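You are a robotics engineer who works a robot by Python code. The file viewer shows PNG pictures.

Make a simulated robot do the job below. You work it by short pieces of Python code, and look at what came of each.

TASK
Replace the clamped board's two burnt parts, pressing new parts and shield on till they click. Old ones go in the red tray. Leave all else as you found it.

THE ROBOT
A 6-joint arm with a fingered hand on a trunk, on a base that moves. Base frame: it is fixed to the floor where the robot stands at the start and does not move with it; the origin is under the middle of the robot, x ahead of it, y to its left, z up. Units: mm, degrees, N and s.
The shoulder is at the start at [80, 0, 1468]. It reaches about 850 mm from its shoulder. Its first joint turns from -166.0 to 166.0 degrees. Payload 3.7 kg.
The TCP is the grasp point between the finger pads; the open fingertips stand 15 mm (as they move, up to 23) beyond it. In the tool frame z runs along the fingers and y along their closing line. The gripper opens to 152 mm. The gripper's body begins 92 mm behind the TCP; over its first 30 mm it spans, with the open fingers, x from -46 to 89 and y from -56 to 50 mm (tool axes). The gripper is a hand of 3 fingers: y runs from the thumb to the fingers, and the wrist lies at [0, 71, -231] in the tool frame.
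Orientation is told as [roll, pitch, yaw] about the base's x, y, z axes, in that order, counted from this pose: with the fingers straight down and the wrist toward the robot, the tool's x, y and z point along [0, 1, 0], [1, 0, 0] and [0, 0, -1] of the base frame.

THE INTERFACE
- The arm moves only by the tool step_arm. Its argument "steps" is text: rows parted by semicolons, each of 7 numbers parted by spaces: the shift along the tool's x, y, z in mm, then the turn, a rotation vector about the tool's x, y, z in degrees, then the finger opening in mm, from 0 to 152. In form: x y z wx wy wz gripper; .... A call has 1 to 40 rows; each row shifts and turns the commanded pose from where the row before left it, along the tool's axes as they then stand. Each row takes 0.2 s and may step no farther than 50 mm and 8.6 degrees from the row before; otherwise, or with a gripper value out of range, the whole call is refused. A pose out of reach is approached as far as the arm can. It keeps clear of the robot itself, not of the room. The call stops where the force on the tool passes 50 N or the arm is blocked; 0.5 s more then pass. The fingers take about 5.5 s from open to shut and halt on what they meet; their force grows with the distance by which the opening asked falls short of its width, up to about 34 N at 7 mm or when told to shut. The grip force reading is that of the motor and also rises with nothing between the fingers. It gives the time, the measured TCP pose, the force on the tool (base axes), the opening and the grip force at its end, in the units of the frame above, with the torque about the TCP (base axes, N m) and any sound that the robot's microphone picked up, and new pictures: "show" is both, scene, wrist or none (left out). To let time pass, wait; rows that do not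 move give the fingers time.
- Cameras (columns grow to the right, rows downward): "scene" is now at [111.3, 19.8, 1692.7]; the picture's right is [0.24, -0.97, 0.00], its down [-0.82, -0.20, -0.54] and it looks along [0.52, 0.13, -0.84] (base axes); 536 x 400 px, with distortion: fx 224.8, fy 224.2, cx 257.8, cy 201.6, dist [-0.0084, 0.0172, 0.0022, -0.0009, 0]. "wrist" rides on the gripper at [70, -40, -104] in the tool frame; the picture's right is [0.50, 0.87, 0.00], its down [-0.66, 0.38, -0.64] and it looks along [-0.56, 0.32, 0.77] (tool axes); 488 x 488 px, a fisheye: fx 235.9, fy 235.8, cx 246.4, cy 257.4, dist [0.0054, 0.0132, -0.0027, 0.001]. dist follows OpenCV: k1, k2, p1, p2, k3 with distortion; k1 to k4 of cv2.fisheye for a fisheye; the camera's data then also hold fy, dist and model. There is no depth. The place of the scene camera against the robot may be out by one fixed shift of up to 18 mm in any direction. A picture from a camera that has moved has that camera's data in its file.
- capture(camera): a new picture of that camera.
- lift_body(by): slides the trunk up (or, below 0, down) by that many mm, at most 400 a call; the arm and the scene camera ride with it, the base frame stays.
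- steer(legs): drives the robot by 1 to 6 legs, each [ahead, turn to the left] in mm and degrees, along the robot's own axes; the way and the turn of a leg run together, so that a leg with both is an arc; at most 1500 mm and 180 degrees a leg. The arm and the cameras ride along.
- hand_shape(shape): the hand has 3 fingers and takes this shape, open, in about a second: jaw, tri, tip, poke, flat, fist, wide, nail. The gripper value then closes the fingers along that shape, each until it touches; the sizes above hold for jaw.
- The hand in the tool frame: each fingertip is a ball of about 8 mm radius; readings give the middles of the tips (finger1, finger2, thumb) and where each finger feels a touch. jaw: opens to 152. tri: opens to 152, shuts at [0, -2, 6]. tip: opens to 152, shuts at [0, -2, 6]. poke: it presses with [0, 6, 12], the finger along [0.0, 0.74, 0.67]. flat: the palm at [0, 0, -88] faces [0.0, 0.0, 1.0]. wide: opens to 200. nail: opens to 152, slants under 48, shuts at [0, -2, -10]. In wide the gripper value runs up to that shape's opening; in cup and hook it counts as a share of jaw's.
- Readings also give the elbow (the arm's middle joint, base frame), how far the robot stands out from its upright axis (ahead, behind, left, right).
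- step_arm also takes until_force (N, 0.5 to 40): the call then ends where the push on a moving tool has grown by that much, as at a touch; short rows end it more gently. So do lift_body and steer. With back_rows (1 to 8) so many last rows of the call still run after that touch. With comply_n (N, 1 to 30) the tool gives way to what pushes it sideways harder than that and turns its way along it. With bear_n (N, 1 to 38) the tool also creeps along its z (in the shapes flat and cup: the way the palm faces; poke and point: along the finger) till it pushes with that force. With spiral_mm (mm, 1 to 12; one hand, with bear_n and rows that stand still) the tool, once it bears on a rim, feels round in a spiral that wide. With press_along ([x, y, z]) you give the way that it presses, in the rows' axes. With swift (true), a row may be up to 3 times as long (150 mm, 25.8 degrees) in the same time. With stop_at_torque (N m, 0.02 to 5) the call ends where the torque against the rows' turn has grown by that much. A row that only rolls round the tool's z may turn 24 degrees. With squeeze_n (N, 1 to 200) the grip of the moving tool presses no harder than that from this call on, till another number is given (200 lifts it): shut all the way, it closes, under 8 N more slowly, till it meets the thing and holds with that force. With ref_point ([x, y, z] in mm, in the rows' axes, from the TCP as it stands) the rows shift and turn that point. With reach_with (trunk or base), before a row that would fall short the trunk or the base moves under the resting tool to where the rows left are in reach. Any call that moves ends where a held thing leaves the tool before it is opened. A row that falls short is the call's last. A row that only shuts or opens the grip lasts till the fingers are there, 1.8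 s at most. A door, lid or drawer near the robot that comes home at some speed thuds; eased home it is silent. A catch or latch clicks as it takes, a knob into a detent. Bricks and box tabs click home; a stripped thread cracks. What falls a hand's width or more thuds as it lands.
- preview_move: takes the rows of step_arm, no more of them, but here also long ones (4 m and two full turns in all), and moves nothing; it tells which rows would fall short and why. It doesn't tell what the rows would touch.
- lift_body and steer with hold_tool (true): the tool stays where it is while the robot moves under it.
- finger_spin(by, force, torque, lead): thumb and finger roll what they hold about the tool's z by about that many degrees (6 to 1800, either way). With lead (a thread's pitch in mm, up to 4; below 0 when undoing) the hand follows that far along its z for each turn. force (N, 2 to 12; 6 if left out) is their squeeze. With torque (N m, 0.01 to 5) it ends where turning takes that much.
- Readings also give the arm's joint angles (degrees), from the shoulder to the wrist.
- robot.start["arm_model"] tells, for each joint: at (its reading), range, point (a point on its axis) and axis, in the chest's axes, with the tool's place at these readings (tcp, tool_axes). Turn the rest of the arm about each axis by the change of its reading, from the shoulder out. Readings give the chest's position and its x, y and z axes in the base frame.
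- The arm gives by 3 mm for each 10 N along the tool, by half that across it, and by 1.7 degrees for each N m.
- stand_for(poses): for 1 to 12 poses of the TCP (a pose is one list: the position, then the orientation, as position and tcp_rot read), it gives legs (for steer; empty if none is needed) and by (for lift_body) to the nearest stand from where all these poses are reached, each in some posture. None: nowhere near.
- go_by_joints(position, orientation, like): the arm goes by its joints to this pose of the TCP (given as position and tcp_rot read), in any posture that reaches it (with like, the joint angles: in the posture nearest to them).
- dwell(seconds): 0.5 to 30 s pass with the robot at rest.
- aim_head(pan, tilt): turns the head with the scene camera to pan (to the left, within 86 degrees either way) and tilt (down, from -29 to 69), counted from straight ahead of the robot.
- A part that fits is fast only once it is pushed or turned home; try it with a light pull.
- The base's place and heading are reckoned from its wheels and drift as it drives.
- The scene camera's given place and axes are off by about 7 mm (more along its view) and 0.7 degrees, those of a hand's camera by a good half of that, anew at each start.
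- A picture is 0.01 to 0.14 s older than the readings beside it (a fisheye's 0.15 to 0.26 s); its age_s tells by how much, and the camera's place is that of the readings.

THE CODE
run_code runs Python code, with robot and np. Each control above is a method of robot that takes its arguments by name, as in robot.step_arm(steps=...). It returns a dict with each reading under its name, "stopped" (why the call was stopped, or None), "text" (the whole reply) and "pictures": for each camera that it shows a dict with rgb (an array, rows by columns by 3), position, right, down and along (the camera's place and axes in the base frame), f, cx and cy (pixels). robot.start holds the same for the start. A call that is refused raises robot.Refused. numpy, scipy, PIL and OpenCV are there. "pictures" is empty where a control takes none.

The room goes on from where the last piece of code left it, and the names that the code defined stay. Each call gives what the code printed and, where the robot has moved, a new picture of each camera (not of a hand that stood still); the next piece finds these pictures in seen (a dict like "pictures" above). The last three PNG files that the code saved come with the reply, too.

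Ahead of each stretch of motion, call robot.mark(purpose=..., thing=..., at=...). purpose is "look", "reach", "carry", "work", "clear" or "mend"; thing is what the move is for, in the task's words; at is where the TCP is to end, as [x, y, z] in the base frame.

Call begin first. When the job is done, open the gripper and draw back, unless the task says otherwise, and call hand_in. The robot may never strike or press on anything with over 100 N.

Request:
begin()

```text
The code runs in /workdir/runs/start0.
time_s: 0.0
position: [319.8, -63.3, 797.8]
tcp_rot: [-0.1, 0.1, 0.0]
ft_force: [1.5, 0.0, -0.4]
ft_torque: [0.03, 0.0, -0.01]
gripper_width: 152.0
gripper_force: 0.2
shape: jaw
fingertips: [[72.7, 42.3, 6.1], [-73.3, 41.4, 6.3], [-0.3, -84.5, 4.8]]
joint angles: [11.5, 7.0, 0.0, 67.2, -8.0, -113.4, -12.1]
elbow: [153.1, -15.9, 1134.9]
trunk travel left (down, up): [-829.0, 11.0]
robot x, y, heading: [-0.2, 0.1, 0.0]
stands out: [448.0, 268.0, 304.0, 304.0]
chest position: [-0.5, -0.3, 1468.8]
chest axes: [[1.0, 0.0, 0.0], [0.0, 1.0, 0.0], [0.0, 0.0, 1.0]]
head pan, tilt: [13.7, 57.4]
at 0 s; pictures: scene, wrist
```

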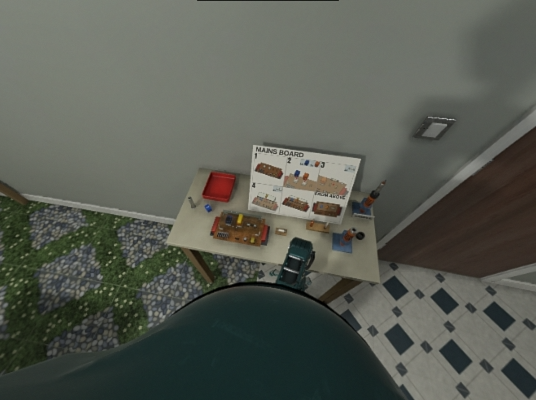

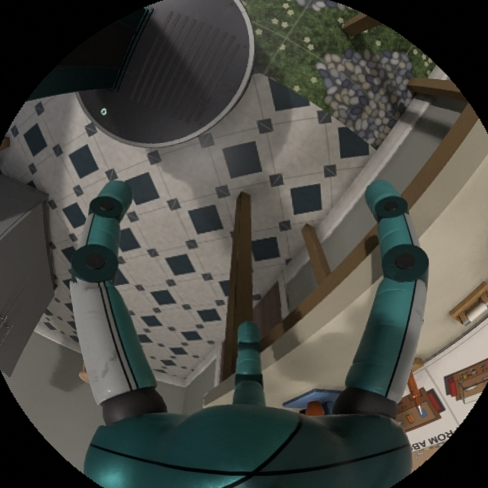

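```python
from PIL import Image
import cv2
print(robot.start.keys())
print(robot.start['text'])
print(robot.start['arm_model'])
p=robot.start['pictures']
for k in p: print(k,{a:b for a,b in p[k].items() if a!='rgb'})
def crop(img,box,s,name):
    im=Image.fromarray(img).crop(box); im=im.resize((int(im.width*s),int(im.height*s)),Image.LANCZOS); im.save(name)
crop(p['scene']['rgb'],(160,130,400,300),5,'a.png')
```

```text
dict_keys(['stopped', 'text', 'time_s', 'position', 'tcp_rot', 'ft_force', 'ft_torque', 'gripper_width', 'gripper_force', 'shape', 'fingertips', 'joint angles', 'elbow', 'trunk travel left (down, up)', 'robot x, y, heading', 'stands out', 'chest position', 'chest axes', 'head pan, tilt', 'pictures', 'arm_model'])
time_s: 0.0
position: [319.8, -63.3, 797.8]
tcp_rot: [-0.1, 0.1, 0.0]
ft_force: [1.5, 0.0, -0.4]
ft_torque: [0.03, 0.0, -0.01]
gripper_width: 152.0
gripper_force: 0.2
shape: jaw
fingertips: [[72.7, 42.3, 6.1], [-73.3, 41.4, 6.3], [-0.3, -84.5, 4.8]]
joint angles: [11.5, 7.0, 0.0, 67.2, -8.0, -113.4, -12.1]
elbow: [153.1, -15.9, 1134.9]
trunk travel left (down, up): [-829.0, 11.0]
robot x, y, heading: [-0.2, 0.1, 0.0]
stands out: [448.0, 268.0, 304.0, 304.0]
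chest position: [-0.5, -0.3, 1468.8]
chest axes: [[1.0, 0.0, 0.0], [0.0, 1.0, 0.0], [0.0, 0.0, 1.0]]
head pan, tilt: [13.7, 57.4]
{'at': [11.54, 7.01, 0.0, 67.17, -8.05, -113.39, -12.1], 'range': [[-164.0, 164.0], [-66.0, 124.0], [0.0, 0.0], [2.0, 147.0], [-164.0, 164.0], [-115.0, 55.0], [-172.0, 172.0]], 'point': [[80.0, 0.0, 98.3], [80.0, 0.0, 0.1], [92.2, -2.5, -101.6], [154.9, -15.3, -334.4], [224.5, -29.5, -391.0], [392.2, -63.7, -439.5], [347.2, -63.7, -493.1]], 'axis': [[0.0, 0.0, -1.0], [-0.2001, -0.9798, 0.0], [0.0, 0.0, 0.0], [-0.2001, -0.9798, 0.0], [0.9427, -0.1925, -0.2727], [-0.1607, -0.9778, 0.1347], [-0.6428, 0.0001, -0.7661]], 'slides': [False, False, False, False, False, False, False], 'tcp': [321.5, -63.7, -670.1], 'tool_axes': [[0.0001, 1.0, 0.0001], [1.0, -0.0001, 0.0], [0.0, 0.0001, -1.0]]}
scene {'position': array([ 111.3,   19.8, 1692.7]), 'right': array([ 0.2372, -0.9715,  0.    ]), 'down': array([-0.8182, -0.1998, -0.5391]), 'along': array([ 0.5237,  0.1279, -0.8422]), 'f': 224.8, 'cx': 257.8, 'cy': 201.6, 'fy': 224.2, 'dist': array([-0.0084,  0.0172,  0.0022, -0.0009,  0.    ]), 'model': 'radial', 'age_s': 0.03}
wrist {'position': array([282.8,   6.2, 900.9]), 'right': array([8.662e-01, 4.997e-01, 7.000e-04]), 'down': array([ 0.3824, -0.6637,  0.6429]), 'along': array([ 0.3217, -0.5566, -0.766 ]), 'f': 235.9, 'cx': 246.4, 'cy': 257.4, 'fy': 235.8, 'dist': array([ 0.0054,  0.0132, -0.0027,  0.001 ]), 'model': 'fisheye', 'age_s': 0.213}
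at 0 s; pictures: a.png
```

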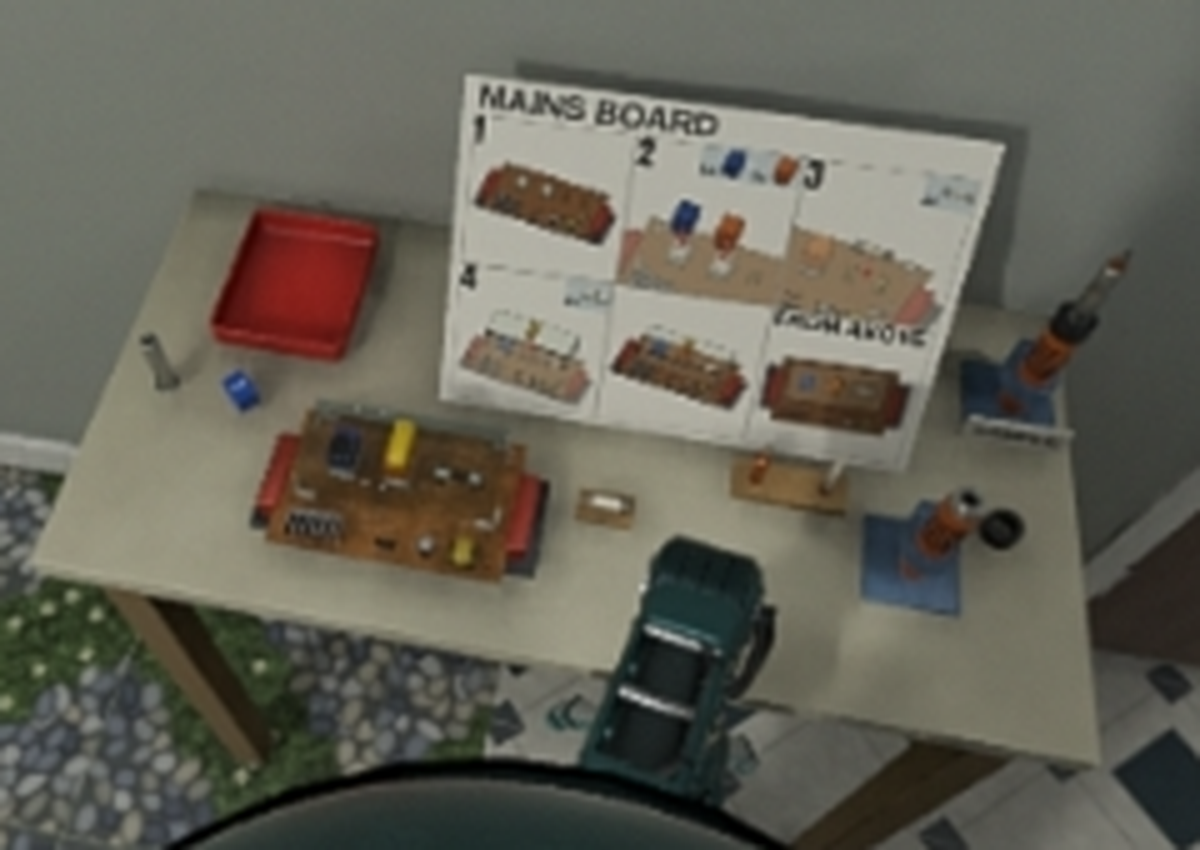

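```python
from scipy.spatial.transform import Rotation as Rot
def Kmat(c): return np.array([[c['f'],0,c['cx']],[0,c['fy'],c['cy']],[0,0,1.]])
def Rc(c):
    R=np.array([c['right'],c['down'],c['along']]).T
    u,s,vt=np.linalg.svd(R); return u@vt
def ray(c,u,v):
    pt=np.array([[[u,v]]],float)
    if c['model']=='fisheye':
        x=(u-c['cx'])/c['f']; y=(v-c['cy'])/c['fy']; td=np.hypot(x,y); t=td; k=c['dist']
        for i in range(20): t=td/(1+k[0]*t**2+k[1]*t**4+k[2]*t**6+k[3]*t**8)
        d=np.array([np.sin(t)*x/max(td,1e-9),np.sin(t)*y/max(td,1e-9),np.cos(t)])
    else:
        x,y=cv2.undistortPoints(pt,Kmat(c),np.array(c['dist']))[0,0]; d=np.array([x,y,1.]); d/=np.linalg.norm(d)
    return np.array(c['position'],float),Rc(c)@d
def proj(c,P):
    P=np.asarray(P,float); sh=P.shape[:-1]
    Q=(P.reshape(-1,3)-c['position'])@Rc(c); k=c['dist']
    if c['model']=='fisheye':
        r=np.hypot(Q[:,0],Q[:,1]); t=np.arctan2(r,Q[:,2]); td=t*(1+k[0]*t**2+k[1]*t**4+k[2]*t**6+k[3]*t**8)
        x=td*Q[:,0]/np.maximum(r,1e-9); y=td*Q[:,1]/np.maximum(r,1e-9)
    else:
        a=Q[:,0]/Q[:,2]; b=Q[:,1]/Q[:,2]; r2=a*a+b*b; f=1+k[0]*r2+k[1]*r2**2+k[4]*r2**3
        x=a*f+2*k[2]*a*b+k[3]*(r2+2*a*a); y=b*f+k[2]*(r2+2*b*b)+2*k[3]*a*b
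    return np.stack([x*c['f']+c['cx'],y*c['fy']+c['cy']],-1).reshape(*sh,2)
def onz(c,u,v,z):
    o,d=ray(c,u,v); return o+d*(z-o[2])/d[2]
def tri(*obs):
    A=np.zeros((3,3));b=np.zeros(3);rs=[]
    for c,u,v in obs:
        o,d=ray(c,u,v); M=np.eye(3)-np.outer(d,d); A+=M;b+=M@o; rs.append((o,M))
    P=np.linalg.solve(A,b); return P.round(1),[round(float(np.linalg.norm(M@(P-o))),1) for o,M in rs]
def avg(cam,n=8):
    ims=[]
    for i in range(n):
        c=robot.capture(camera=cam)['pictures'][cam]; ims.append(c['rgb'].astype(float))
    c=dict(c); c['rgb']=np.clip(np.mean(ims,0),0,255).round().astype(np.uint8); return c
def view(c,target,fov=40,size=900,up=(0,0,1),name='v.png',gain=1.0):
    a=np.array(target,float)-c['position']; a/=np.linalg.norm(a)
    r=np.cross(a,up); r/=np.linalg.norm(r); d=np.cross(a,r)
    f=size/2/np.tan(np.radians(fov/2))
    U,V=np.meshgrid(np.arange(size),np.arange(size))
    P=c['position']+a+((U-size/2)/f)[...,None]*r+((V-size/2)/f)[...,None]*d
    m=proj(c,P).astype(np.float32)
    im=cv2.remap(c['rgb'],m[...,0],m[...,1],cv2.INTER_CUBIC)
    im=np.clip(im*gain,0,255).astype(np.uint8)
    if name: Image.fromarray(im).save(name)
    return dict(rgb=im,position=c['position'],right=r,down=d,along=a,f=f,fy=f,cx=size/2,cy=size/2,dist=np.zeros(5),model='radial')
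S0=avg('scene');W0=avg('wrist')
crop(S0['rgb'],(240,135,370,230),9,'a.png')
crop(W0['rgb'][::-1,::-1].copy(),(0,0,300,300),4,'b.png')
for z in (700,750,800,850):
    print(z,[onz(S0,u,v,z).round() for u,v in [(167,244),(380,283),(199,168),(240,219)]])
```

```text
700 [array([399., 527., 700.]), array([ 452., -433.,  700.]), array([874., 557., 700.]), array([607., 232., 700.])]
750 [array([385., 501., 750.]), array([ 435., -410.,  750.]), array([835., 530., 750.]), array([582., 222., 750.])]
800 [array([370., 476., 800.]), array([ 418., -387.,  800.]), array([797., 503., 800.]), array([557., 211., 800.])]
850 [array([356., 450., 850.]), array([ 401., -364.,  850.]), array([758., 476., 850.]), array([532., 200., 850.])]
at 0 s; pictures: a.png, b.png
```

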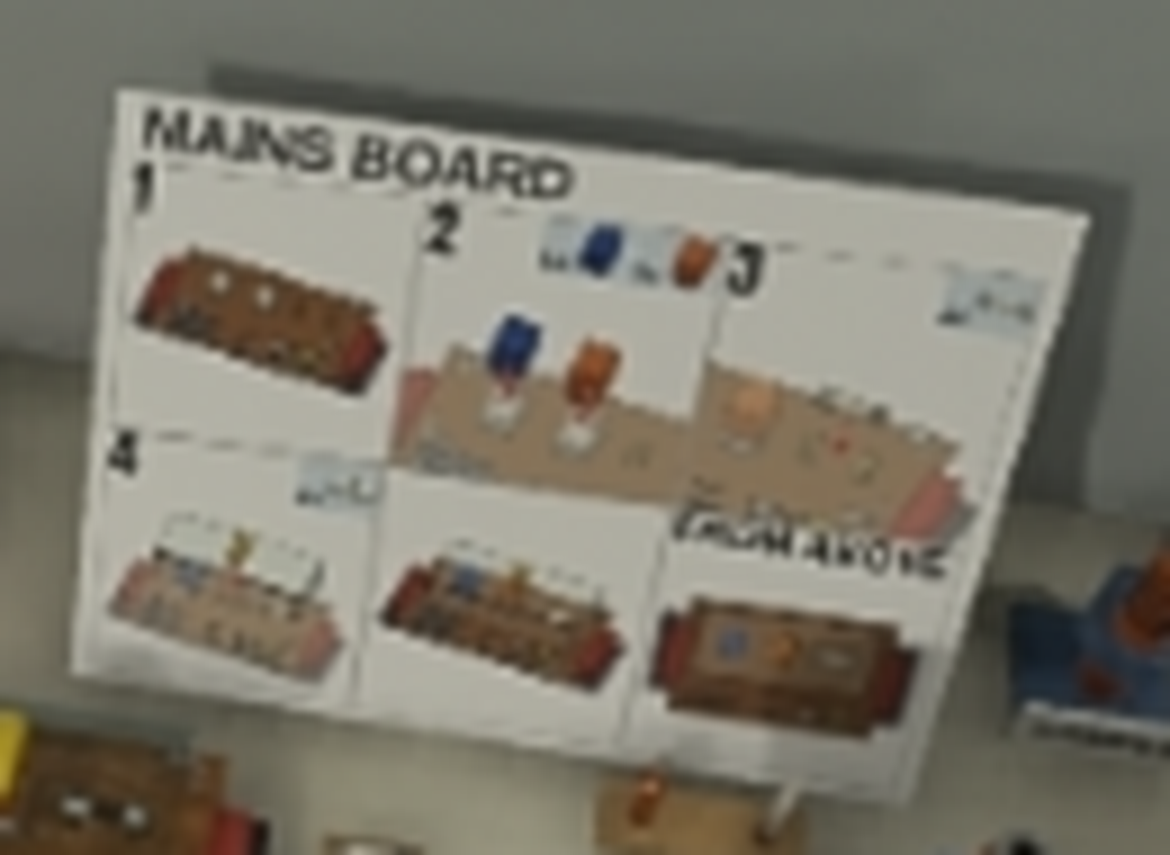

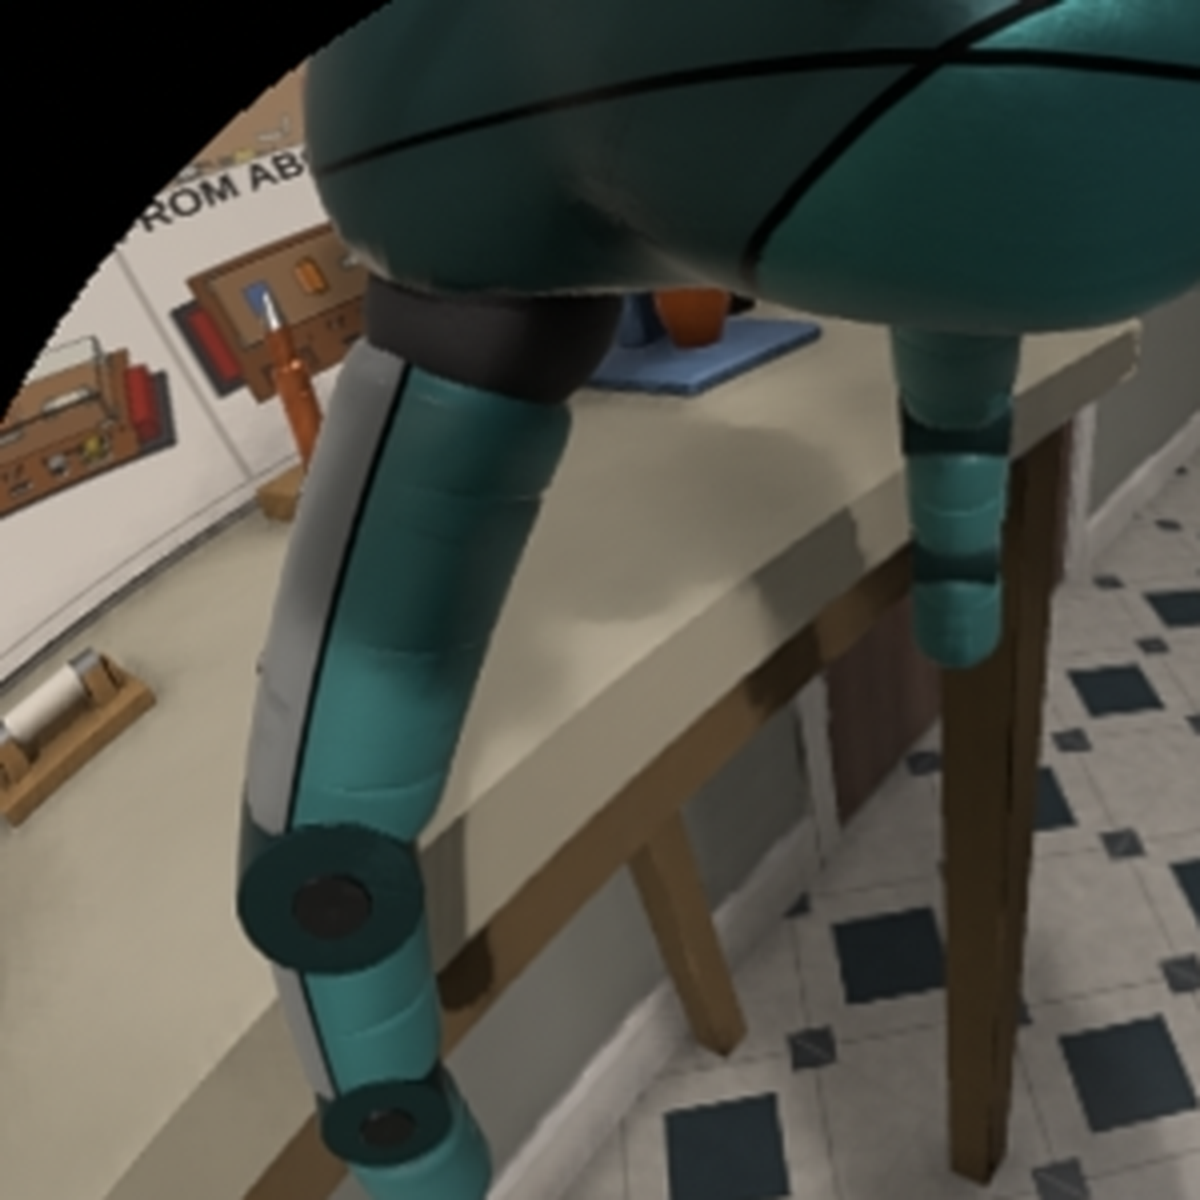

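```python
print(tri((S0,280.7,230.1),(W0,476.3,311.3)))
print(tri((S0,379.5,282.5),(W0,203,407)))
def ortho(c,z,x0,x1,y0,y1,s,name='o.png',grid=50,gain=1.0):
    # up = +x, left = +y
    H=int((x1-x0)*s);W=int((y1-y0)*s)
    U,V=np.meshgrid(np.arange(W),np.arange(H))
    P=np.stack([x1-V/s,y1-U/s,np.full(U.shape,z,float)],-1)
    m=proj(c,P).astype(np.float32)
    im=cv2.remap(c['rgb'],m[...,0],m[...,1],cv2.INTER_CUBIC)
    im=np.clip(im*gain,0,255).astype(np.uint8)
    if grid:
        for x in np.arange(np.ceil(x0/grid)*grid,x1+1,grid):
            cv2.putText(im,str(int(x)),(2,int((x1-x)*s)+4),0,0.45,(0,255,255),1)
            for y in np.arange(np.ceil(y0/grid)*grid,y1+1,grid):
                cv2.drawMarker(im,(int(round((y1-y)*s)),int(round((x1-x)*s))),(0,255,255),cv2.MARKER_CROSS,5,1)
        for y in np.arange(np.ceil(y0/grid)*grid,y1+1,grid):
            cv2.putText(im,str(int(y)),(int((y1-y)*s)-12,12),0,0.45,(0,255,255),1)
    if name: Image.fromarray(im).save(name)
    return im
ortho(S0,830,340,800,-400,500,1.6,'a.png')
crop(S0['rgb'],(180,185,295,255),11,'b.png')
```

```text
(array([535.3,  10.9, 821.7]), [12.3, 12.3])
(array([ 421.1, -383.3,  803.1]), [2.7, 2.7])
at 0 s; pictures: a.png, b.png
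```

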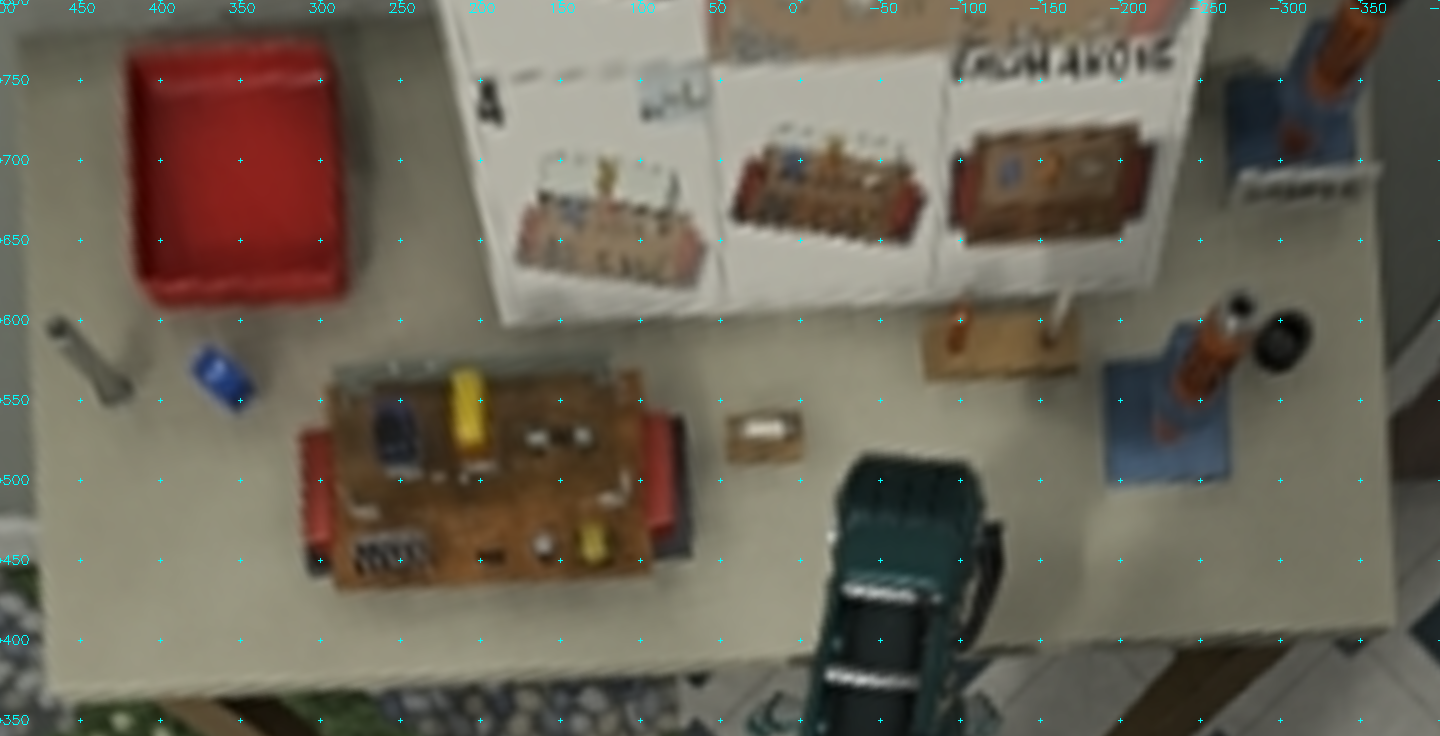

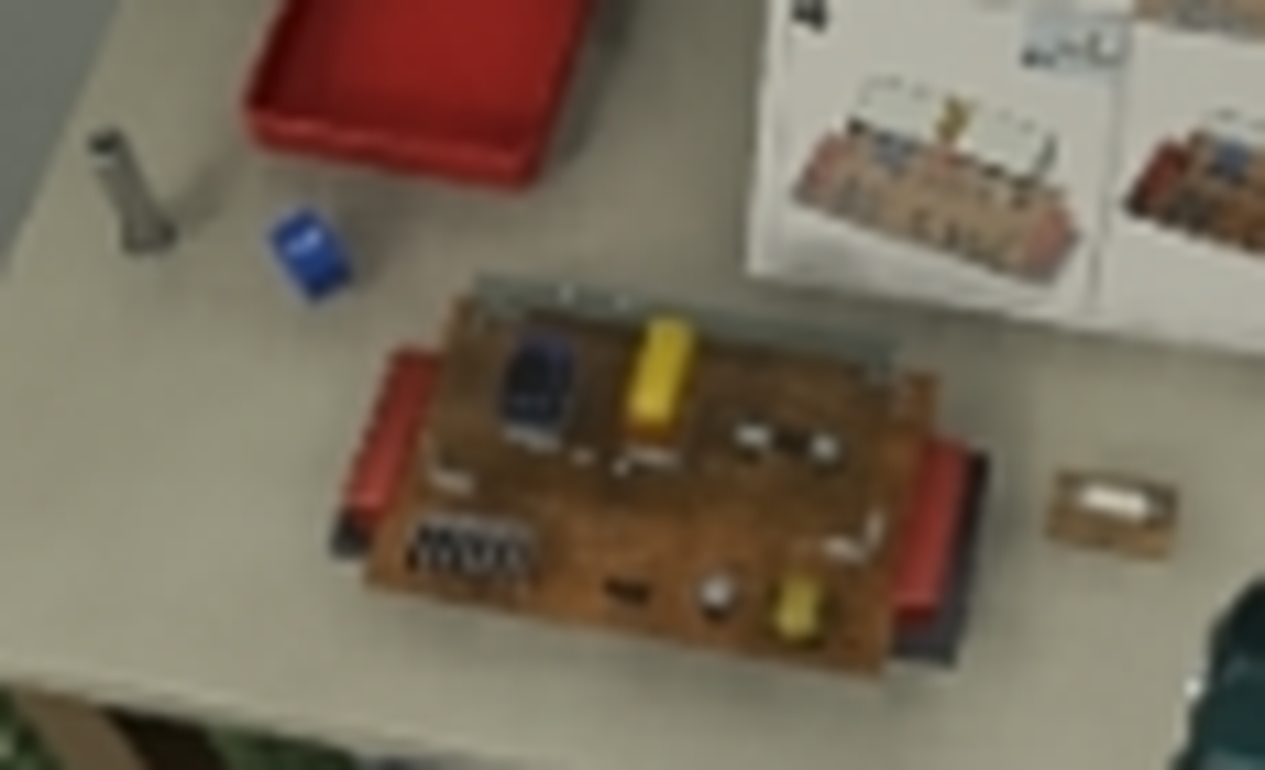

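```python
from scipy.optimize import least_squares
AM=robot.start['arm_model']
R0=np.array([[0,1,0],[1,0,0],[0,0,-1.]]).T
def RPY(r): return Rot.from_euler('xyz',r,degrees=True).as_matrix()@R0
def toRPY(R): return Rot.from_matrix(R@R0.T).as_euler('xyz',degrees=True)
def fk(q):
    T=np.eye(4); pts=[]
    for i in range(7):
        a=np.array(AM['axis'][i]); p=np.array(AM['point'][i]); pts.append((T@np.r_[p,1])[:3])
        if not a.any(): continue
        R=Rot.from_rotvec(a/np.linalg.norm(a)*np.radians(q[i]-AM['at'][i])).as_matrix()
        M=np.eye(4);M[:3,:3]=R;M[:3,3]=p-R@p; T=T@M
    return (T@np.r_[AM['tcp'],1])[:3],T[:3,:3]@np.array(AM['tool_axes']).T,np.array(pts)
idx=[0,1,3,4,5,6]; lo=np.array(AM['range'])[idx,0]; hi=np.array(AM['range'])[idx,1]
def ik(P,R,chest,q0):
    def full(x): q=np.zeros(7); q[idx]=x; return q
    def f(x):
        p,r,_=fk(full(x)); return np.r_[p+chest-P,200*Rot.from_matrix(r@R.T).as_rotvec()]
    s=least_squares(f,np.clip(np.array(q0)[idx],lo+.01,hi-.01),bounds=(lo,hi))
    return full(s.x),np.linalg.norm(s.fun)
np.set_printoptions(suppress=True,linewidth=160,precision=2)
for cz in (1468,1300,1200):
  chest=np.array([0,0,cz])
  for P in ([530,200,880],[535,20,825]):
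    print('chest',cz,P)
    for sg in (1,-1):
        q=AM['at']
        for yaw in range(0,181,15):
            q,e=ik(np.array(P),RPY([0,0,sg*yaw+3]),chest,q)
            if yaw in(0,90,135,180): print('  ',sg*yaw+3,q.round(),round(e,1),'elbow',(fk(q)[2][3]+chest).round())
```

```text
chest 1468 [530, 200, 880]
   3 [-21.  50.   0.  13.  12. -94.  16.] 37.5 elbow [ 346.  105. 1278.]
   93 [-31.  49.   0.  14. -35. -82. -51.] 17.4 elbow [ 321.  145. 1271.]
   138 [-32.  52.   0.   2. -49. -56. -77.] 11.0 elbow [ 327.  155. 1287.]
   183 [ -28.   51.    0.    2.  -38.  -28. -125.] 37.4 elbow [ 335.  135. 1283.]
   3 [-21.  50.   0.  13.  12. -94.  16.] 37.5 elbow [ 346.  105. 1278.]
   -87 [-16.  52.   0.   2.  49. -57.  74.] 8.8 elbow [ 361.   79. 1288.]
   -132 [-19.  51.   0.   2.  41. -30. 120.] 36.2 elbow [ 352.   96. 1283.]
   -177 [-18.  50.   0.   2.  19. -17. 172.] 68.8 elbow [ 349.   88. 1274.]
chest 1468 [535, 20, 825]
   3 [ -3.  45.   0.  14.  -0. -90.  -0.] 41.7 elbow [ 345.   12. 1250.]
   93 [-11.  42.   0.  14. -43. -67. -60.] 8.0 elbow [ 329.   49. 1238.]
   138 [-10.  45.   0.   2. -58. -38. -84.] 19.2 elbow [ 341.   46. 1251.]
   183 [  -3.   44.    0.    2.   -8.  -12. -172.] 34.7 elbow [ 342.   15. 1247.]
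   3 [ -3.  45.   0.  14.  -0. -90.  -0.] 41.7 elbow [ 345.   12. 1250.]
   -87 [  6.  42.   0.  13.  43. -68.  60.] 8.6 elbow [ 333.  -27. 1238.]
   -132 [  5.  45.   0.   2.  58. -39.  83.] 18.6 elbow [ 345.  -24. 1251.]
   -177 [ -2.  44.   0.   2.   7. -12. 172.] 34.5 elbow [ 343.    9. 1247.]
chest 1300 [530, 200, 880]
   3 [ -21.   70.    0.    2.   13. -112.   19.] 8.8 elbow [ 390.  121. 1219.]
   93 [-31.  70.   0.   2. -35. -99. -59.] 31.4 elbow [ 364.  173. 1214.]
   138 [-33.  69.   0.   2. -41. -79. -95.] 65.2 elbow [ 359.  178. 1210.]
   183 [ -28.   70.    0.    2.  -22.  -57. -146.] 93.4 elbow [ 373.  156. 1214.]
   3 [ -21.   70.    0.    2.   13. -112.   19.] 8.8 elbow [ 390.  121. 1219.]
   -87 [-15.  69.   0.   2.  41. -80.  92.] 62.7 elbow [ 399.   87. 1210.]
   -132 [-19.  69.   0.   2.  24. -58. 141.] 92.2 elbow [ 393.  110. 1213.]
   -177 [-17.  69.   0.   2.  15. -51. 172.] 124.0 elbow [ 397.   94. 1208.]
chest 1300 [535, 20, 825]
   3 [  -3.   64.    0.    2.   -0. -110.   -0.] 15.3 elbow [ 403.   15. 1184.]
   93 [-12.  63.   0.   2. -40. -87. -71.] 54.5 elbow [ 392.   66. 1175.]
   138 [ -11.   62.    0.    2.  -39.  -64. -111.] 88.5 elbow [ 393.   60. 1173.]
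   183 [  -5.   63.    0.    2.   -7.  -48. -172.] 106.9 elbow [ 399.   27. 1176.]
   3 [  -3.   64.    0.    2.   -0. -110.   -0.] 15.3 elbow [ 403.   15. 1184.]
   -87 [  7.  63.   0.   2.  40. -88.  71.] 53.7 elbow [ 397.  -38. 1175.]
   -132 [  6.  62.   0.   2.  39. -65. 110.] 87.8 elbow [ 397.  -33. 1173.]
   -177 [ -0.  63.   0.   2.   7. -48. 172.] 106.6 elbow [ 400.    3. 1176.]
chest 1200 [530, 200, 880]
   3 [ -22.   78.    0.    2.   14. -115.   25.] 54.3 elbow [ 396.  130. 1163.]
   93 [ -31.   79.    0.    2.  -36. -110.  -66.] 47.7 elbow [ 373.  177. 1170.]
   138 [ -32.   79.    0.    2.  -39.  -90. -104.] 81.8 elbow [ 369.  182. 1170.]
   183 [ -28.   80.    0.    2.  -19.  -70. -151.] 109.3 elbow [ 383.  159. 1176.]
   3 [ -22.   78.    0.    2.   14. -115.   25.] 54.3 elbow [ 396.  130. 1163.]
   -87 [-16.  79.   0.   2.  40. -91. 101.] 79.4 elbow [ 409.   93. 1170.]
   -132 [-20.  80.   0.   2.  21. -71. 147.] 108.1 elbow [ 402.  115. 1176.]
   -177 [-17.  79.   0.   2.  12. -66. 172.] 141.9 elbow [ 407.  101. 1172.]
chest 1200 [535, 20, 825]
   3 [  -3.   72.    0.    2.   -0. -115.   -1.] 57.1 elbow [ 415.   15. 1126.]
   93 [-12.  72.   0.   2. -40. -99. -80.] 78.0 elbow [ 409.   67. 1130.]
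   138 [ -10.   73.    0.    2.  -35.  -78. -120.] 112.2 elbow [ 411.   61. 1133.]
   183 [  -5.   74.    0.    2.   -7.  -64. -172.] 130.3 elbow [ 416.   30. 1137.]
   3 [  -3.   72.    0.    2.   -0. -115.   -1.] 57.1 elbow [ 415.   15. 1126.]
   -87 [   7.   72.    0.    2.   40. -100.   79.] 77.3 elbow [ 414.  -38. 1130.]
   -132 [  5.  73.   0.   2.  35. -78. 119.] 111.5 elbow [ 415.  -32. 1132.]
   -177 [ -0.  74.   0.   2.   7. -64. 172.] 129.9 elbow [ 417.    1. 1137.]
at 0 s; pictures: none, as the robot has not moved
```

```python
def ik2(P,R,chest,q0):
    q=np.array(q0,float); q[3]=max(q[3],50); return ik(P,R,chest,q)
for cx_,cz in ((0,1380),(0,1300),(0,1220),(100,1380),(100,1300)):
  chest=np.array([cx_,0,cz])
  for P in ([530,200,880],[535,20,825],[575,365,815],[690,350,850],[480,-100,860]):
    s='chest %s %s: '%(chest,P)
    for sg in (1,-1):
        q=AM['at']
        for yaw in range(0,181,30):
            q,e=ik2(np.array(P),RPY([0,0,sg*yaw+3]),chest,q)
            if yaw in(0,90,180) and (yaw or sg>0): s+='\n    %d %s e%.0f'%(sg*yaw+3,q[idx].round(),e)
    print(s)
```

```text
chest [   0    0 1380] [530, 200, 880]: 
    3 [ -21.   58.   13.   12. -108.   18.] e9
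    93 [ -31.   44.   43.  -36. -105.  -66.] e0
    183 [ -27.   23.   82.  -17.  -68. -154.] e0
    -87 [-16.  31.  67.  39. -88. 105.] e0
    -177 [-16.  20.  82.  12. -61. 172.] e85
chest [   0    0 1380] [535, 20, 825]: 
    3 [  -3.   52.   14.   -0. -104.   -0.] e7
    93 [-11.  30.  58. -40. -94. -82.] e0
    183 [  -5.   15.   82.   -7.  -56. -172.] e18
    -87 [  6.  30.  57.  39. -94.  81.] e0
    -177 [  0.  15.  82.   7. -57. 172.] e16
chest [   0    0 1380] [575, 365, 815]: 
    3 [-34.  55.  13.  19. -84.  26.] e98
    93 [-41.  55.  14. -30. -78. -42.] e88
    183 [ -40.   52.   14.  -42.  -33. -113.] e33
    -87 [-31.  52.  13.  47. -46.  90.] e46
    -177 [-31.  53.   2.  29.  -6. 172.] e87
chest [   0    0 1380] [690, 350, 850]: 
    3 [-28.  60.  14.  16. -81.  21.] e145
    93 [-34.  59.  14. -34. -71. -47.] e130
    183 [ -32.   56.   14.  -39.  -26. -122.] e78
    -87 [-26.  57.  14.  48. -45.  84.] e96
    -177 [-26.  58.   2.  25.  -6. 172.] e102
chest [   0    0 1380] [480, -100, 860]: 
    3 [  12.   51.   19.  -10. -115.  -15.] e30
    93 [   4.   17.   86.  -40.  -96. -104.] e0
    183 [   5.    6.   99.  -12.  -63. -172.] e70
    -87 [  23.   25.   74.   39. -113.   75.] e0
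    -177 [ 17.   8.  99.  14. -69. 159.] e0
chest [   0    0 1300] [530, 200, 880]: 
    3 [ -21.   70.    2.   13. -112.   19.] e9
    93 [ -31.   46.   54.  -40. -115.  -76.] e17
    183 [ -27.   26.   94.  -15.  -83. -159.] e0
    -87 [ -16.   34.   80.   40. -100.  115.] e0
    -177 [-19.  24.  96.   6. -78. 172.] e93
chest [   0    0 1300] [535, 20, 825]: 
    3 [  -3.   64.    2.   -0. -110.   -0.] e15
    93 [ -11.   30.   76.  -42. -107.  -94.] e0
    183 [  -6.   16.   97.   -7.  -73. -172.] e24
    -87 [   6.   30.   75.   42. -107.   93.] e0
    -177 [  0.  16.  97.   6. -73. 172.] e21
chest [   0    0 1300] [575, 365, 815]: 
    3 [-33.  62.  13.  19. -95.  28.] e75
    93 [-41.  62.  14. -30. -88. -47.] e64
    183 [ -40.   59.   14.  -34.  -44. -124.] e4
    -87 [-31.  60.  13.  42. -56.  99.] e18
    -177 [-29.  61.   2.  26. -20. 172.] e96
chest [   0    0 1300] [690, 350, 850]: 
    3 [-28.  66.  13.  16. -90.  23.] e125
    93 [-34.  65.  14. -33. -79. -51.] e108
    183 [ -32.   63.   14.  -31.  -35. -132.] e52
    -87 [-25.  64.  13.  44. -53.  92.] e71
    -177 [-25.  66.   2.  22. -16. 172.] e93
chest [   0    0 1300] [480, -100, 860]: 
    3 [  12.   65.    2.  -10. -115.  -16.] e53
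    93 [   4.   20.   99.  -42. -108. -115.] e0
    183 [   7.   10.  113.   -7.  -80. -172.] e78
    -87 [  22.   23.   89.   43. -115.   88.] e40
    -177 [ 17.  13. 111.  13. -86. 163.] e0
chest [   0    0 1220] [530, 200, 880]: 
    3 [ -22.   76.    2.   14. -115.   23.] e43
    93 [ -31.   70.   18.  -38. -115.  -71.] e47
    183 [ -27.   33.  101.  -15.  -97. -163.] e0
    -87 [ -16.   39.   88.   42. -111.  124.] e0
    -177 [-24.  32. 104.  -6. -96. 172.] e93
chest [   0    0 1220] [535, 20, 825]: 
    3 [  -3.   70.    2.   -0. -115.   -0.] e45
    93 [ -11.   32.   87.  -46. -115. -105.] e11
    183 [  -5.   22.  107.   -5.  -89. -172.] e29
    -87 [   6.   33.   87.   46. -115.  104.] e13
    -177 [ -0.  22. 107.   5. -89. 172.] e26
chest [   0    0 1220] [575, 365, 815]: 
    3 [ -33.   69.   13.   20. -105.   31.] e58
    93 [-41.  69.  14. -31. -97. -51.] e47
    183 [ -40.   53.   45.  -25.  -67. -139.] e0
    -87 [-31.  63.  23.  37. -70. 110.] e0
    -177 [-28.  70.   2.  22. -34. 172.] e111
chest [   0    0 1220] [690, 350, 850]: 
    3 [-28.  73.  13.  16. -99.  25.] e111
    93 [-34.  72.  14. -33. -87. -56.] e93
    183 [ -32.   71.   14.  -26.  -44. -138.] e34
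    -87 [-25.  71.  13.  40. -61.  99.] e55
    -177 [-24.  73.   2.  20. -27. 172.] e93
chest [   0    0 1220] [480, -100, 860]: 
    3 [  13.   10.  110.  -18. -115.  -31.] e173
    93 [   4.   25.  108.  -46. -115. -126.] e14
    183 [  15.   20.  121.    6. -102. -172.] e79
    -87 [  23.   23.  103.   51. -115.  100.] e79
    -177 [  17.   20.  120.   13. -102.  167.] e0
chest [ 100    0 1380] [530, 200, 880]: 
    3 [ -26.   55.   14.   16. -115.   23.] e44
    93 [ -37.   24.   77.  -37. -115.  -71.] e27
    183 [ -35.    8.  103.  -21.  -77. -149.] e0
    -87 [-20.  14.  95.  38. -94. 115.] e0
    -177 [-17.   2. 105.  15. -64. 172.] e100
chest [ 100    0 1380] [535, 20, 825]: 
    3 [  -3.   44.   22.    0. -115.    0.] e46
    93 [ -14.   11.   88.  -40. -104.  -87.] e0
    183 [  -7.   -3.  104.   -7.  -61. -172.] e15
    -87 [   8.   11.   88.   40. -104.   87.] e0
    -177 [  1.  -3. 104.   7. -61. 172.] e17
chest [ 100    0 1380] [575, 365, 815]: 
    3 [-39.  53.  14.  22. -90.  31.] e50
    93 [-48.  53.  14. -27. -87. -39.] e45
    183 [ -48.   38.   41.  -34.  -54. -120.] e0
    -87 [-36.  41.  34.  40. -57. 107.] e0
    -177 [-34.  50.   2.  32. -10. 172.] e102
chest [ 100    0 1380] [690, 350, 850]: 
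    3 [-32.  58.  13.  18. -89.  25.] e90
    93 [-39.  58.  14. -31. -81. -46.] e78
    183 [ -38.   55.   14.  -37.  -36. -121.] e21
    -87 [-29.  56.  13.  45. -51.  92.] e36
    -177 [-28.  57.   2.  26. -12. 172.] e85
chest [ 100    0 1380] [480, -100, 860]: 
    3 [  17.    1.   98.  -15. -115.  -29.] e92
    93 [   6.    1.  108.  -40.  -99. -109.] e0
    183 [   3.  -13.  118.  -15.  -62. -172.] e74
    -87 [  28.    5.  100.   38. -115.   76.] e29
    -177 [ 24.  -7. 116.  18. -73. 153.] e0
chest [ 100    0 1300] [530, 200, 880]: 
    3 [ -28.   15.   96.   24. -115.   42.] e133
    93 [ -37.   20.   95.  -43. -115.  -83.] e73
    183 [ -35.   14.  115.  -20.  -93. -155.] e0
    -87 [ -20.   19.  107.   40. -107.  125.] e0
    -177 [-21.   9. 118.   6. -84. 172.] e109
chest [ 100    0 1300] [535, 20, 825]: 
    3 [  -3.    4.  100.    0. -115.    0.] e124
    93 [ -14.   12.  103.  -44. -115.  -99.] e5
    183 [  -7.    0.  118.   -7.  -78. -172.] e21
    -87 [   8.   13.  103.   44. -115.   99.] e4
    -177 [  1.   0. 118.   7. -78. 172.] e22
chest [ 100    0 1300] [575, 365, 815]: 
    3 [ -38.   61.   13.   23. -102.   34.] e25
    93 [-48.  60.  14. -27. -99. -43.] e20
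    183 [ -48.   34.   65.  -29.  -71. -132.] e0
    -87 [-36.  37.  61.  34. -75. 121.] e0
    -177 [-31.  31.  61.  21. -50. 172.] e143
chest [ 100    0 1300] [690, 350, 850]: 
    3 [-31.  65.  13.  18. -99.  28.] e69
    93 [-39.  65.  14. -31. -91. -50.] e56
    183 [ -38.   56.   30.  -27.  -54. -135.] e0
    -87 [-29.  63.  13.  41. -61. 100.] e12
    -177 [-27.  65.   2.  23. -26. 172.] e97
chest [ 100    0 1300] [480, -100, 860]: 
    3 [  19.   -8.  120.  -17. -115.  -33.] e135
    93 [   6.    5.  121.  -43. -112. -121.] e0
    183 [   3.   -9.  132.  -13.  -79. -172.] e83
    -87 [  26.    2.  117.   42. -115.   87.] e69
    -177 [ 24.  -2. 130.  17. -91. 159.] e0
at 0 s; pictures: none, as the robot has not moved
```

```python
T=[([530,205,880],-87),([530,205,970],-87),([460,-90,860],-110),([460,-90,950],-110),([540,258,840],-87),([575,370,815],-87),([575,370,815],-50),([680,350,830],-100),([540,155,825],-177),([540,155,900],-177),([540,20,820],-177)]
def seed(yaw,az): 
    r=yaw-az; return [-az,15,0,85,38*np.sin(np.radians(-r)),-90,min(-r,170)]
for bx,by,cz in ((60,230,1468),(90,230,1468),(60,230,1400),(90,230,1400),(75,250,1420),(75,250,1360)):
    chest=np.array([bx,by,cz]); print(chest)
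    for P,yaw in T:
        az=np.degrees(np.arctan2(P[1]-by,P[0]-bx-80))
        q,e=ik2(np.array(P),RPY([0,0,yaw]),chest,seed(yaw,az)); print('    ',P,yaw,q[idx].round(),round(e))
print('pre-drive')
for P,yaw in (([320,-63,900],-45),([340,-63,950],-90),([400,-30,980],-90),([440,-30,980],-90),([440,-30,1000],-100),([400,-30,1000],-120)):
    q,e=ik2(np.array(P),RPY([0,0,yaw]),np.array([0,0,1468]),seed(yaw,0)); print('    ',P,yaw,q[idx].round(),round(e))
# sheet
for u,v in [(248,209),(341,224)]: print(onz(S0,u,v,800))
for z in (1000,1050,1100): print(z,onz(S0,253,145,z),onz(S0,360.5,158.5,z))
```

```text
[  60  230 1468]
     [530, 205, 880] -87 [ 14.  19.  68.  39. -99.  75.] 0
     [530, 205, 970] -87 [  14.   19.   88.   42. -114.   89.] 0
     [460, -90, 860] -110 [ 52.  46.  13.  33. -84.  47.] 6
     [460, -90, 950] -110 [  53.   35.   57.   36. -112.   65.] 0
     [540, 258, 840] -87 [  6.  22.  55.  40. -86.  75.] 0
     [575, 370, 815] -87 [ -9.  40.  13.  48. -59.  68.] 4
     [575, 370, 815] -50 [-11.  42.  13.  35. -75.  45.] 27
     [680, 350, 830] -100 [ -6.  45.  13.  51. -49.  74.] 47
     [540, 155, 825] -177 [ 13.   9.  71.  16. -42. 155.] 0
     [540, 155, 900] -177 [ 13.   7.  90.  12. -59. 161.] 0
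     [540, 20, 820] -177 [ 33.  21.  52.  33. -44. 126.] 0
[  90  230 1468]
     [530, 205, 880] -87 [  15.   14.   77.   39. -101.   76.] 0
     [530, 205, 970] -87 [  15.   14.   96.   43. -115.   90.] 4
     [460, -90, 860] -110 [ 55.  39.  28.  32. -93.  49.] 0
     [460, -90, 950] -110 [  55.   31.   63.   35. -115.   64.] 3
     [540, 258, 840] -87 [  7.  15.  65.  39. -89.  77.] 0
     [575, 370, 815] -87 [-10.  27.  39.  43. -68.  79.] 0
     [575, 370, 815] -50 [-11.  41.  13.  35. -77.  46.] 12
     [680, 350, 830] -100 [ -6.  44.  13.  50. -51.  75.] 29
     [540, 155, 825] -177 [ 15.   4.  78.  16. -44. 154.] 0
     [540, 155, 900] -177 [ 15.   2.  96.  13. -60. 160.] 0
     [540, 20, 820] -177 [ 36.  15.  61.  33. -48. 125.] 0
[  60  230 1400]
     [530, 205, 880] -87 [  14.   19.   84.   41. -110.   85.] 0
     [530, 205, 970] -87 [  13.   19.  100.   46. -115.   99.] 31
     [460, -90, 860] -110 [  53.   36.   50.   34. -107.   62.] 0
     [460, -90, 950] -110 [  52.   37.   64.   39. -115.   74.] 32
     [540, 258, 840] -87 [  6.  19.  75.  40. -99.  86.] 0
     [575, 370, 815] -87 [ -9.  28.  55.  40. -81.  90.] 0
     [575, 370, 815] -50 [-10.  42.  27.  34. -91.  54.] 0
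     [680, 350, 830] -100 [ -6.  51.  13.  46. -58.  82.] 16
     [540, 155, 825] -177 [ 13.   7.  89.  12. -57. 160.] 0
     [540, 155, 900] -177 [ 13.   8. 104.  11. -73. 164.] 0
     [540, 20, 820] -177 [ 33.  17.  74.  26. -59. 137.] 0
[  90  230 1400]
     [530, 205, 880] -87 [  15.   14.   91.   42. -113.   86.] 0
     [530, 205, 970] -87 [  14.   13.  108.   46. -115.  100.] 39
     [460, -90, 860] -110 [  55.   31.   58.   34. -112.   61.] 0
     [460, -90, 950] -110 [  54.   31.   73.   39. -115.   75.] 48
     [540, 258, 840] -87 [   7.   13.   83.   40. -101.   87.] 0
     [575, 370, 815] -87 [-10.  21.  66.  40. -83.  93.] 0
     [575, 370, 815] -50 [ -11.   31.   48.   35. -100.   61.] 0
     [680, 350, 830] -100 [ -6.  45.  24.  43. -64.  88.] 0
     [540, 155, 825] -177 [ 15.   2.  95.  13. -59. 159.] 0
     [540, 155, 900] -177 [ 15.   3. 110.  12. -75. 163.] 0
     [540, 20, 820] -177 [ 36.  12.  81.  27. -62. 135.] 0
[  75  250 1420]
     [530, 205, 880] -87 [  17.   17.   82.   40. -110.   80.] 0
     [530, 205, 970] -87 [  16.   16.  100.   44. -115.   94.] 31
     [460, -90, 860] -110 [  55.   40.   38.   32. -102.   54.] 0
     [460, -90, 950] -110 [  55.   39.   56.   36. -115.   67.] 21
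     [540, 258, 840] -87 [  9.  17.  74.  39. -98.  81.] 0
     [575, 370, 815] -87 [ -7.  25.  55.  41. -80.  86.] 0
     [575, 370, 815] -50 [ -8.  38.  30.  33. -92.  52.] 0
     [680, 350, 830] -100 [ -4.  49.  13.  46. -58.  79.] 14
     [540, 155, 825] -177 [ 17.   5.  86.  16. -54. 155.] 0
     [540, 155, 900] -177 [ 17.   6. 102.  14. -70. 159.] 0
     [540, 20, 820] -177 [ 37.  17.  69.  29. -57. 131.] 0
[  75  250 1360]
     [530, 205, 880] -87 [  16.   17.   94.   43. -115.   90.] 15
     [530, 205, 970] -87 [  17.   16.  110.   49. -115.  103.] 60
     [460, -90, 860] -110 [  55.   37.   57.   35. -115.   64.] 1
     [460, -90, 950] -110 [  55.   60.   22.   35. -115.   62.] 51
     [540, 258, 840] -87 [   9.   17.   87.   41. -108.   90.] 0
     [575, 370, 815] -87 [ -7.  22.  72.  40. -91.  96.] 0
     [575, 370, 815] -50 [  -8.   32.   57.   35. -108.   63.] 0
     [680, 350, 830] -100 [ -3.  44.  37.  41. -74.  94.] 0
     [540, 155, 825] -177 [ 17.   5.  99.  14. -67. 158.] 0
     [540, 155, 900] -177 [ 17.   9. 112.  13. -83. 162.] 0
     [540, 20, 820] -177 [ 37.  16.  84.  26. -69. 138.] 0
pre-drive
     [320, -63, 900] -45 [  18.   -7.  101.   19. -115.   35.] 59
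     [340, -63, 950] -90 [  25.   -4.  111.   40. -115.   82.] 22
     [400, -30, 980] -90 [  17.    6.  107.   43. -115.   93.] 15
     [440, -30, 980] -90 [  15.   14.   98.   43. -115.   93.] 5
     [440, -30, 1000] -100 [  16.   13.  104.   44. -114.  104.] 0
     [400, -30, 1000] -120 [  18.    3.  117.   41. -106.  119.] 0
[616.16 189.65 800.  ]
[ 639.42 -231.37  800.  ]
1000 [ 823.43  215.24 1000.  ] [ 853.34 -241.8  1000.  ]
1050 [ 772.03  201.13 1050.  ] [ 799.78 -222.92 1050.  ]
1100 [ 720.63  187.02 1100.  ] [ 746.22 -204.04 1100.  ]
at 0 s; pictures: none, as the robot has not moved
```

```python
from scipy.spatial.transform import Slerp
last=robot.start
def upd(r,show=True):
    global last
    last=r
    if show:
        print({k:r.get(k) for k in ('stopped','time_s','position','tcp_rot','ft_force','ft_torque','gripper_width','gripper_force')})
        skip=('time_s','position','tcp_rot','ft_force','ft_torque','gripper_width','gripper_force','elbow','trunk travel','stands out','chest axes','head pan','robot x')
        print('   '+' | '.join(l for l in r['text'].split('\n') if not l.startswith(skip)))
    return r
def pose(): return np.array(last['position'],float),RPY(last['tcp_rot'])
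def plan(wps,step=35,rstep=7,start=None,smooth=True):
    """wps: (pos,rpy,grip). corners are rounded, ends eased."""
    P,R=start if start is not None else pose()
    Ps=[P]+[np.array(w[0],float) for w in wps]; Rs=[R]+[RPY(w[1]) for w in wps]
    t=[0]
    for i in range(len(wps)):
        t.append(t[-1]+max(np.linalg.norm(Ps[i+1]-Ps[i])/step,np.degrees(Rot.from_matrix(Rs[i].T@Rs[i+1]).magnitude())/rstep,1e-3))
    t=np.array(t); sl=Slerp(t,Rot.from_matrix(Rs)); Ps=np.array(Ps)
    n=int(np.ceil(t[-1]))
    w=np.ones(n) if n<2 else np.r_[0.5,np.ones(n-1),0.5]
    ts=np.clip(np.cumsum(w)/w.sum()*t[-1],0,t[-1])
    pp=np.array([[np.interp(s,t,Ps[:,k]) for k in range(3)] for s in np.r_[0,ts]])
    if smooth and len(wps)>1 and len(pp)>3:
        pp[1:-1]=0.2*pp[:-2]+0.6*pp[1:-1]+0.2*pp[2:]
    rows=[];poses=[]
    for s,p in zip(ts,pp[1:]):
        r=sl(s).as_matrix(); g=wps[min(np.searchsorted(t,s-1e-9)-1,len(wps)-1)][2]
        rows.append(np.r_[R.T@(p-P),np.degrees(Rot.from_matrix(R.T@r).as_rotvec()),g]); P,R=p,r; poses.append((p,r))
    return rows,poses
def txt(rows): return '; '.join(' '.join('%.3f'%x for x in r) for r in rows)
def check(poses):
    q=last['joint angles']
    for p,r in poses:
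        q,e=ik2(p,r,np.array(last['chest position']),q); print(p.round(),toRPY(r).round(),q[idx].round(),round(e))
rows,poses=plan([([322,-63,850],[0,-10,-12],70),([360,-50,935],[6,-10,-60],70),([415,-30,985],[0,-5,-90],70)],step=30,rstep=7.5)
check(poses)
print(robot.preview_move(steps=txt(rows))['text'])
```

```text
[320. -63. 812.] [-0. -2. -3.] [  12.    4.   74.   -7. -115.  -10.] 3
[322. -63. 833.] [-0. -7. -8.] [  14.   -1.   85.   -3. -115.   -6.] 10
[325. -62. 853.] [  0. -10. -15.] [  14.   -5.   93.    0. -115.    0.] 15
[330. -60. 868.] [  1. -10. -22.] [  15.   -6.   97.    5. -115.    8.] 23
[336. -58. 881.] [  2. -11. -29.] [  15.   -6.  100.    9. -115.   16.] 27
[342. -56. 894.] [  3. -11. -37.] [  15.   -7.  102.   14. -115.   25.] 30
[347. -54. 907.] [  4. -11. -44.] [  15.   -7.  105.   18. -115.   34.] 30
[353. -52. 920.] [  5. -10. -52.] [  15.   -6.  108.   22. -115.   43.] 29
[360. -50. 933.] [  6. -10. -59.] [  15.   -5.  110.   26. -115.   52.] 26
[371. -46. 945.] [  5.  -9. -66.] [  15.   -3.  110.   29. -115.   62.] 25
[383. -41. 956.] [  4.  -7. -73.] [  14.   -0.  109.   33. -115.   72.] 23
[396. -37. 968.] [  2.  -6. -80.] [  13.    3.  108.   35. -115.   81.] 20
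[407. -33. 978.] [  1.  -5. -87.] [  13.    7.  107.   37. -115.   90.] 14
[415. -30. 985.] [  0.  -5. -90.] [  13.    9.  106.   38. -115.   95.] 11
would fall short: row 1, 2, 3, 4, 5, 6, 7, 8, 9, 10, 11, 12, 13, 14 (row 1: joint 5 at its end (1 is at the shoulder); short by 5.0 mm and 1.0 degrees; no clear posture reaches the last pose from here; it does with the base -100.0 mm ahead and 0.0 to the left; it does with the tool turned by [11.0, -11.0, 1.0] degrees about the base axes; with reach_with the robot looks for a place from which the rows are in reach)
fingertips at the last pose, as now bent (base frame): [[489.0, -73.0, 983.0], [343.0, -73.0, 983.0], [416.0, 52.0, 972.0]]
at 0 s; pictures: scene, wrist
```

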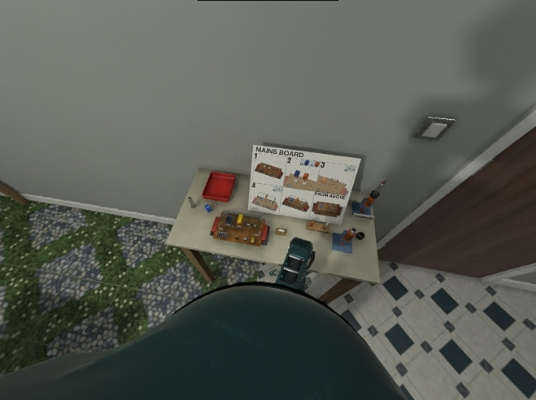

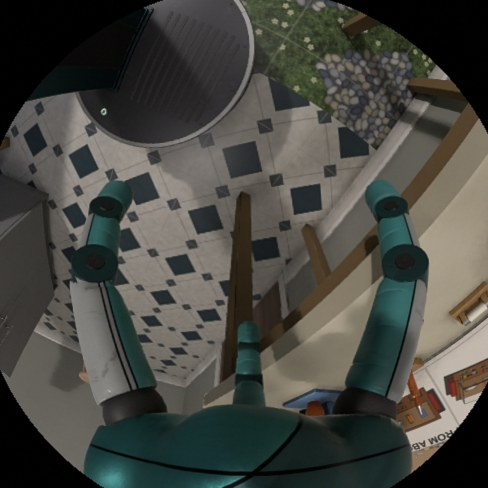

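```python
def rows_from(poses,g,start=None):
    P,R=start if start is not None else pose(); rows=[]
    for i,(p,r) in enumerate(poses):
        rows.append(np.r_[R.T@(p-P),np.degrees(Rot.from_matrix(R.T@r).as_rotvec()),g[i] if np.ndim(g) else g]); P,R=p,r
    return rows
chest=np.array(last['chest position']); q0=np.array(AM['at'])
q1,e=ik2(np.array([430,-20,960]),RPY([0,-4,-93]),chest,seed(-93,0)); print(q1,e)
poses=[]
n=16
for s in np.cumsum(np.r_[.5,np.ones(n-2),.5])/(n-1):
    q=q0+(q1-q0)*s; q[1]-=5*np.sin(np.pi*s)
    p,r,_=fk(q); p=p+chest+(1-s)*(pose()[0]-chest-fk(q0)[0]); r=Rot.from_matrix(r).as_matrix(); poses.append((p,r))
    print(p.round(),toRPY(r).round(),[(p+r@np.array(t)).round() for t in last['fingertips']])
rows=rows_from(poses,70)
print(robot.preview_move(steps=txt(rows))['text'])
```

```text
[  12.03   10.61    0.     99.07   38.46 -111.06   94.82] 3.7867685713846964e-13
[323. -63. 799.] [-1. -1. -3.] [array([369.,   7., 792.]), array([ 360., -139.,  795.]), array([238., -59., 793.])]
[328. -63. 802.] [ -2.  -3. -10.] [array([382.,   1., 795.]), array([ 356., -142.,  801.]), array([245., -50., 793.])]
[332. -63. 806.] [ -4.  -5. -16.] [array([393.,  -5., 799.]), array([ 352., -145.,  807.]), array([251., -40., 794.])]
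[336. -62. 810.] [ -4.  -6. -22.] [array([404., -12., 804.]), array([ 346., -146.,  814.]), array([259., -31., 796.])]
[341. -62. 816.] [ -5.  -8. -29.] [array([414., -20., 810.]), array([ 341., -146.,  822.]), array([268., -22., 800.])]
[346. -61. 824.] [ -5.  -9. -35.] [array([423., -27., 818.]), array([ 336., -144.,  830.]), array([278., -13., 806.])]
[352. -59. 832.] [ -5. -10. -42.] [array([432., -35., 828.]), array([ 333., -141.,  839.]), array([290.,  -5., 813.])]
[359. -57. 842.] [ -4. -11. -49.] [array([442., -42., 839.]), array([ 330., -137.,  849.]), array([304.,   4., 821.])]
[367. -55. 853.] [ -4. -11. -55.] [array([451., -49., 851.]), array([ 330., -131.,  860.]), array([319.,  12., 832.])]
[376. -52. 866.] [ -3. -11. -62.] [array([460., -56., 865.]), array([ 331., -123.,  872.]), array([336.,  20., 845.])]
[385. -48. 880.] [ -2. -11. -68.] [array([469., -61., 880.]), array([ 333., -114.,  885.]), array([354.,  28., 860.])]
[396. -43. 896.] [ -1. -10. -74.] [array([477., -65., 896.]), array([ 337., -104.,  899.]), array([373.,  36., 876.])]
[406. -38. 913.] [ -1.  -9. -80.] [array([485., -67., 913.]), array([341., -92., 914.]), array([391.,  43., 895.])]
[416. -31. 931.] [ -0.  -7. -85.] [array([492., -68., 930.]), array([347., -79., 930.]), array([409.,  51., 916.])]
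[426. -24. 950.] [  0.  -5. -91.] [array([498., -67., 948.]), array([352., -65., 948.]), array([426.,  60., 938.])]
[430. -20. 960.] [ -0.  -4. -93.] [array([500., -66., 957.]), array([355., -58., 957.]), array([434.,  64., 949.])]
every row is in reach
fingertips at the last pose, as now bent (base frame): [[502.0, -67.0, 957.0], [356.0, -59.0, 957.0], [436.0, 63.0, 949.0]]
at 0 s; pictures: scene, wrist
```

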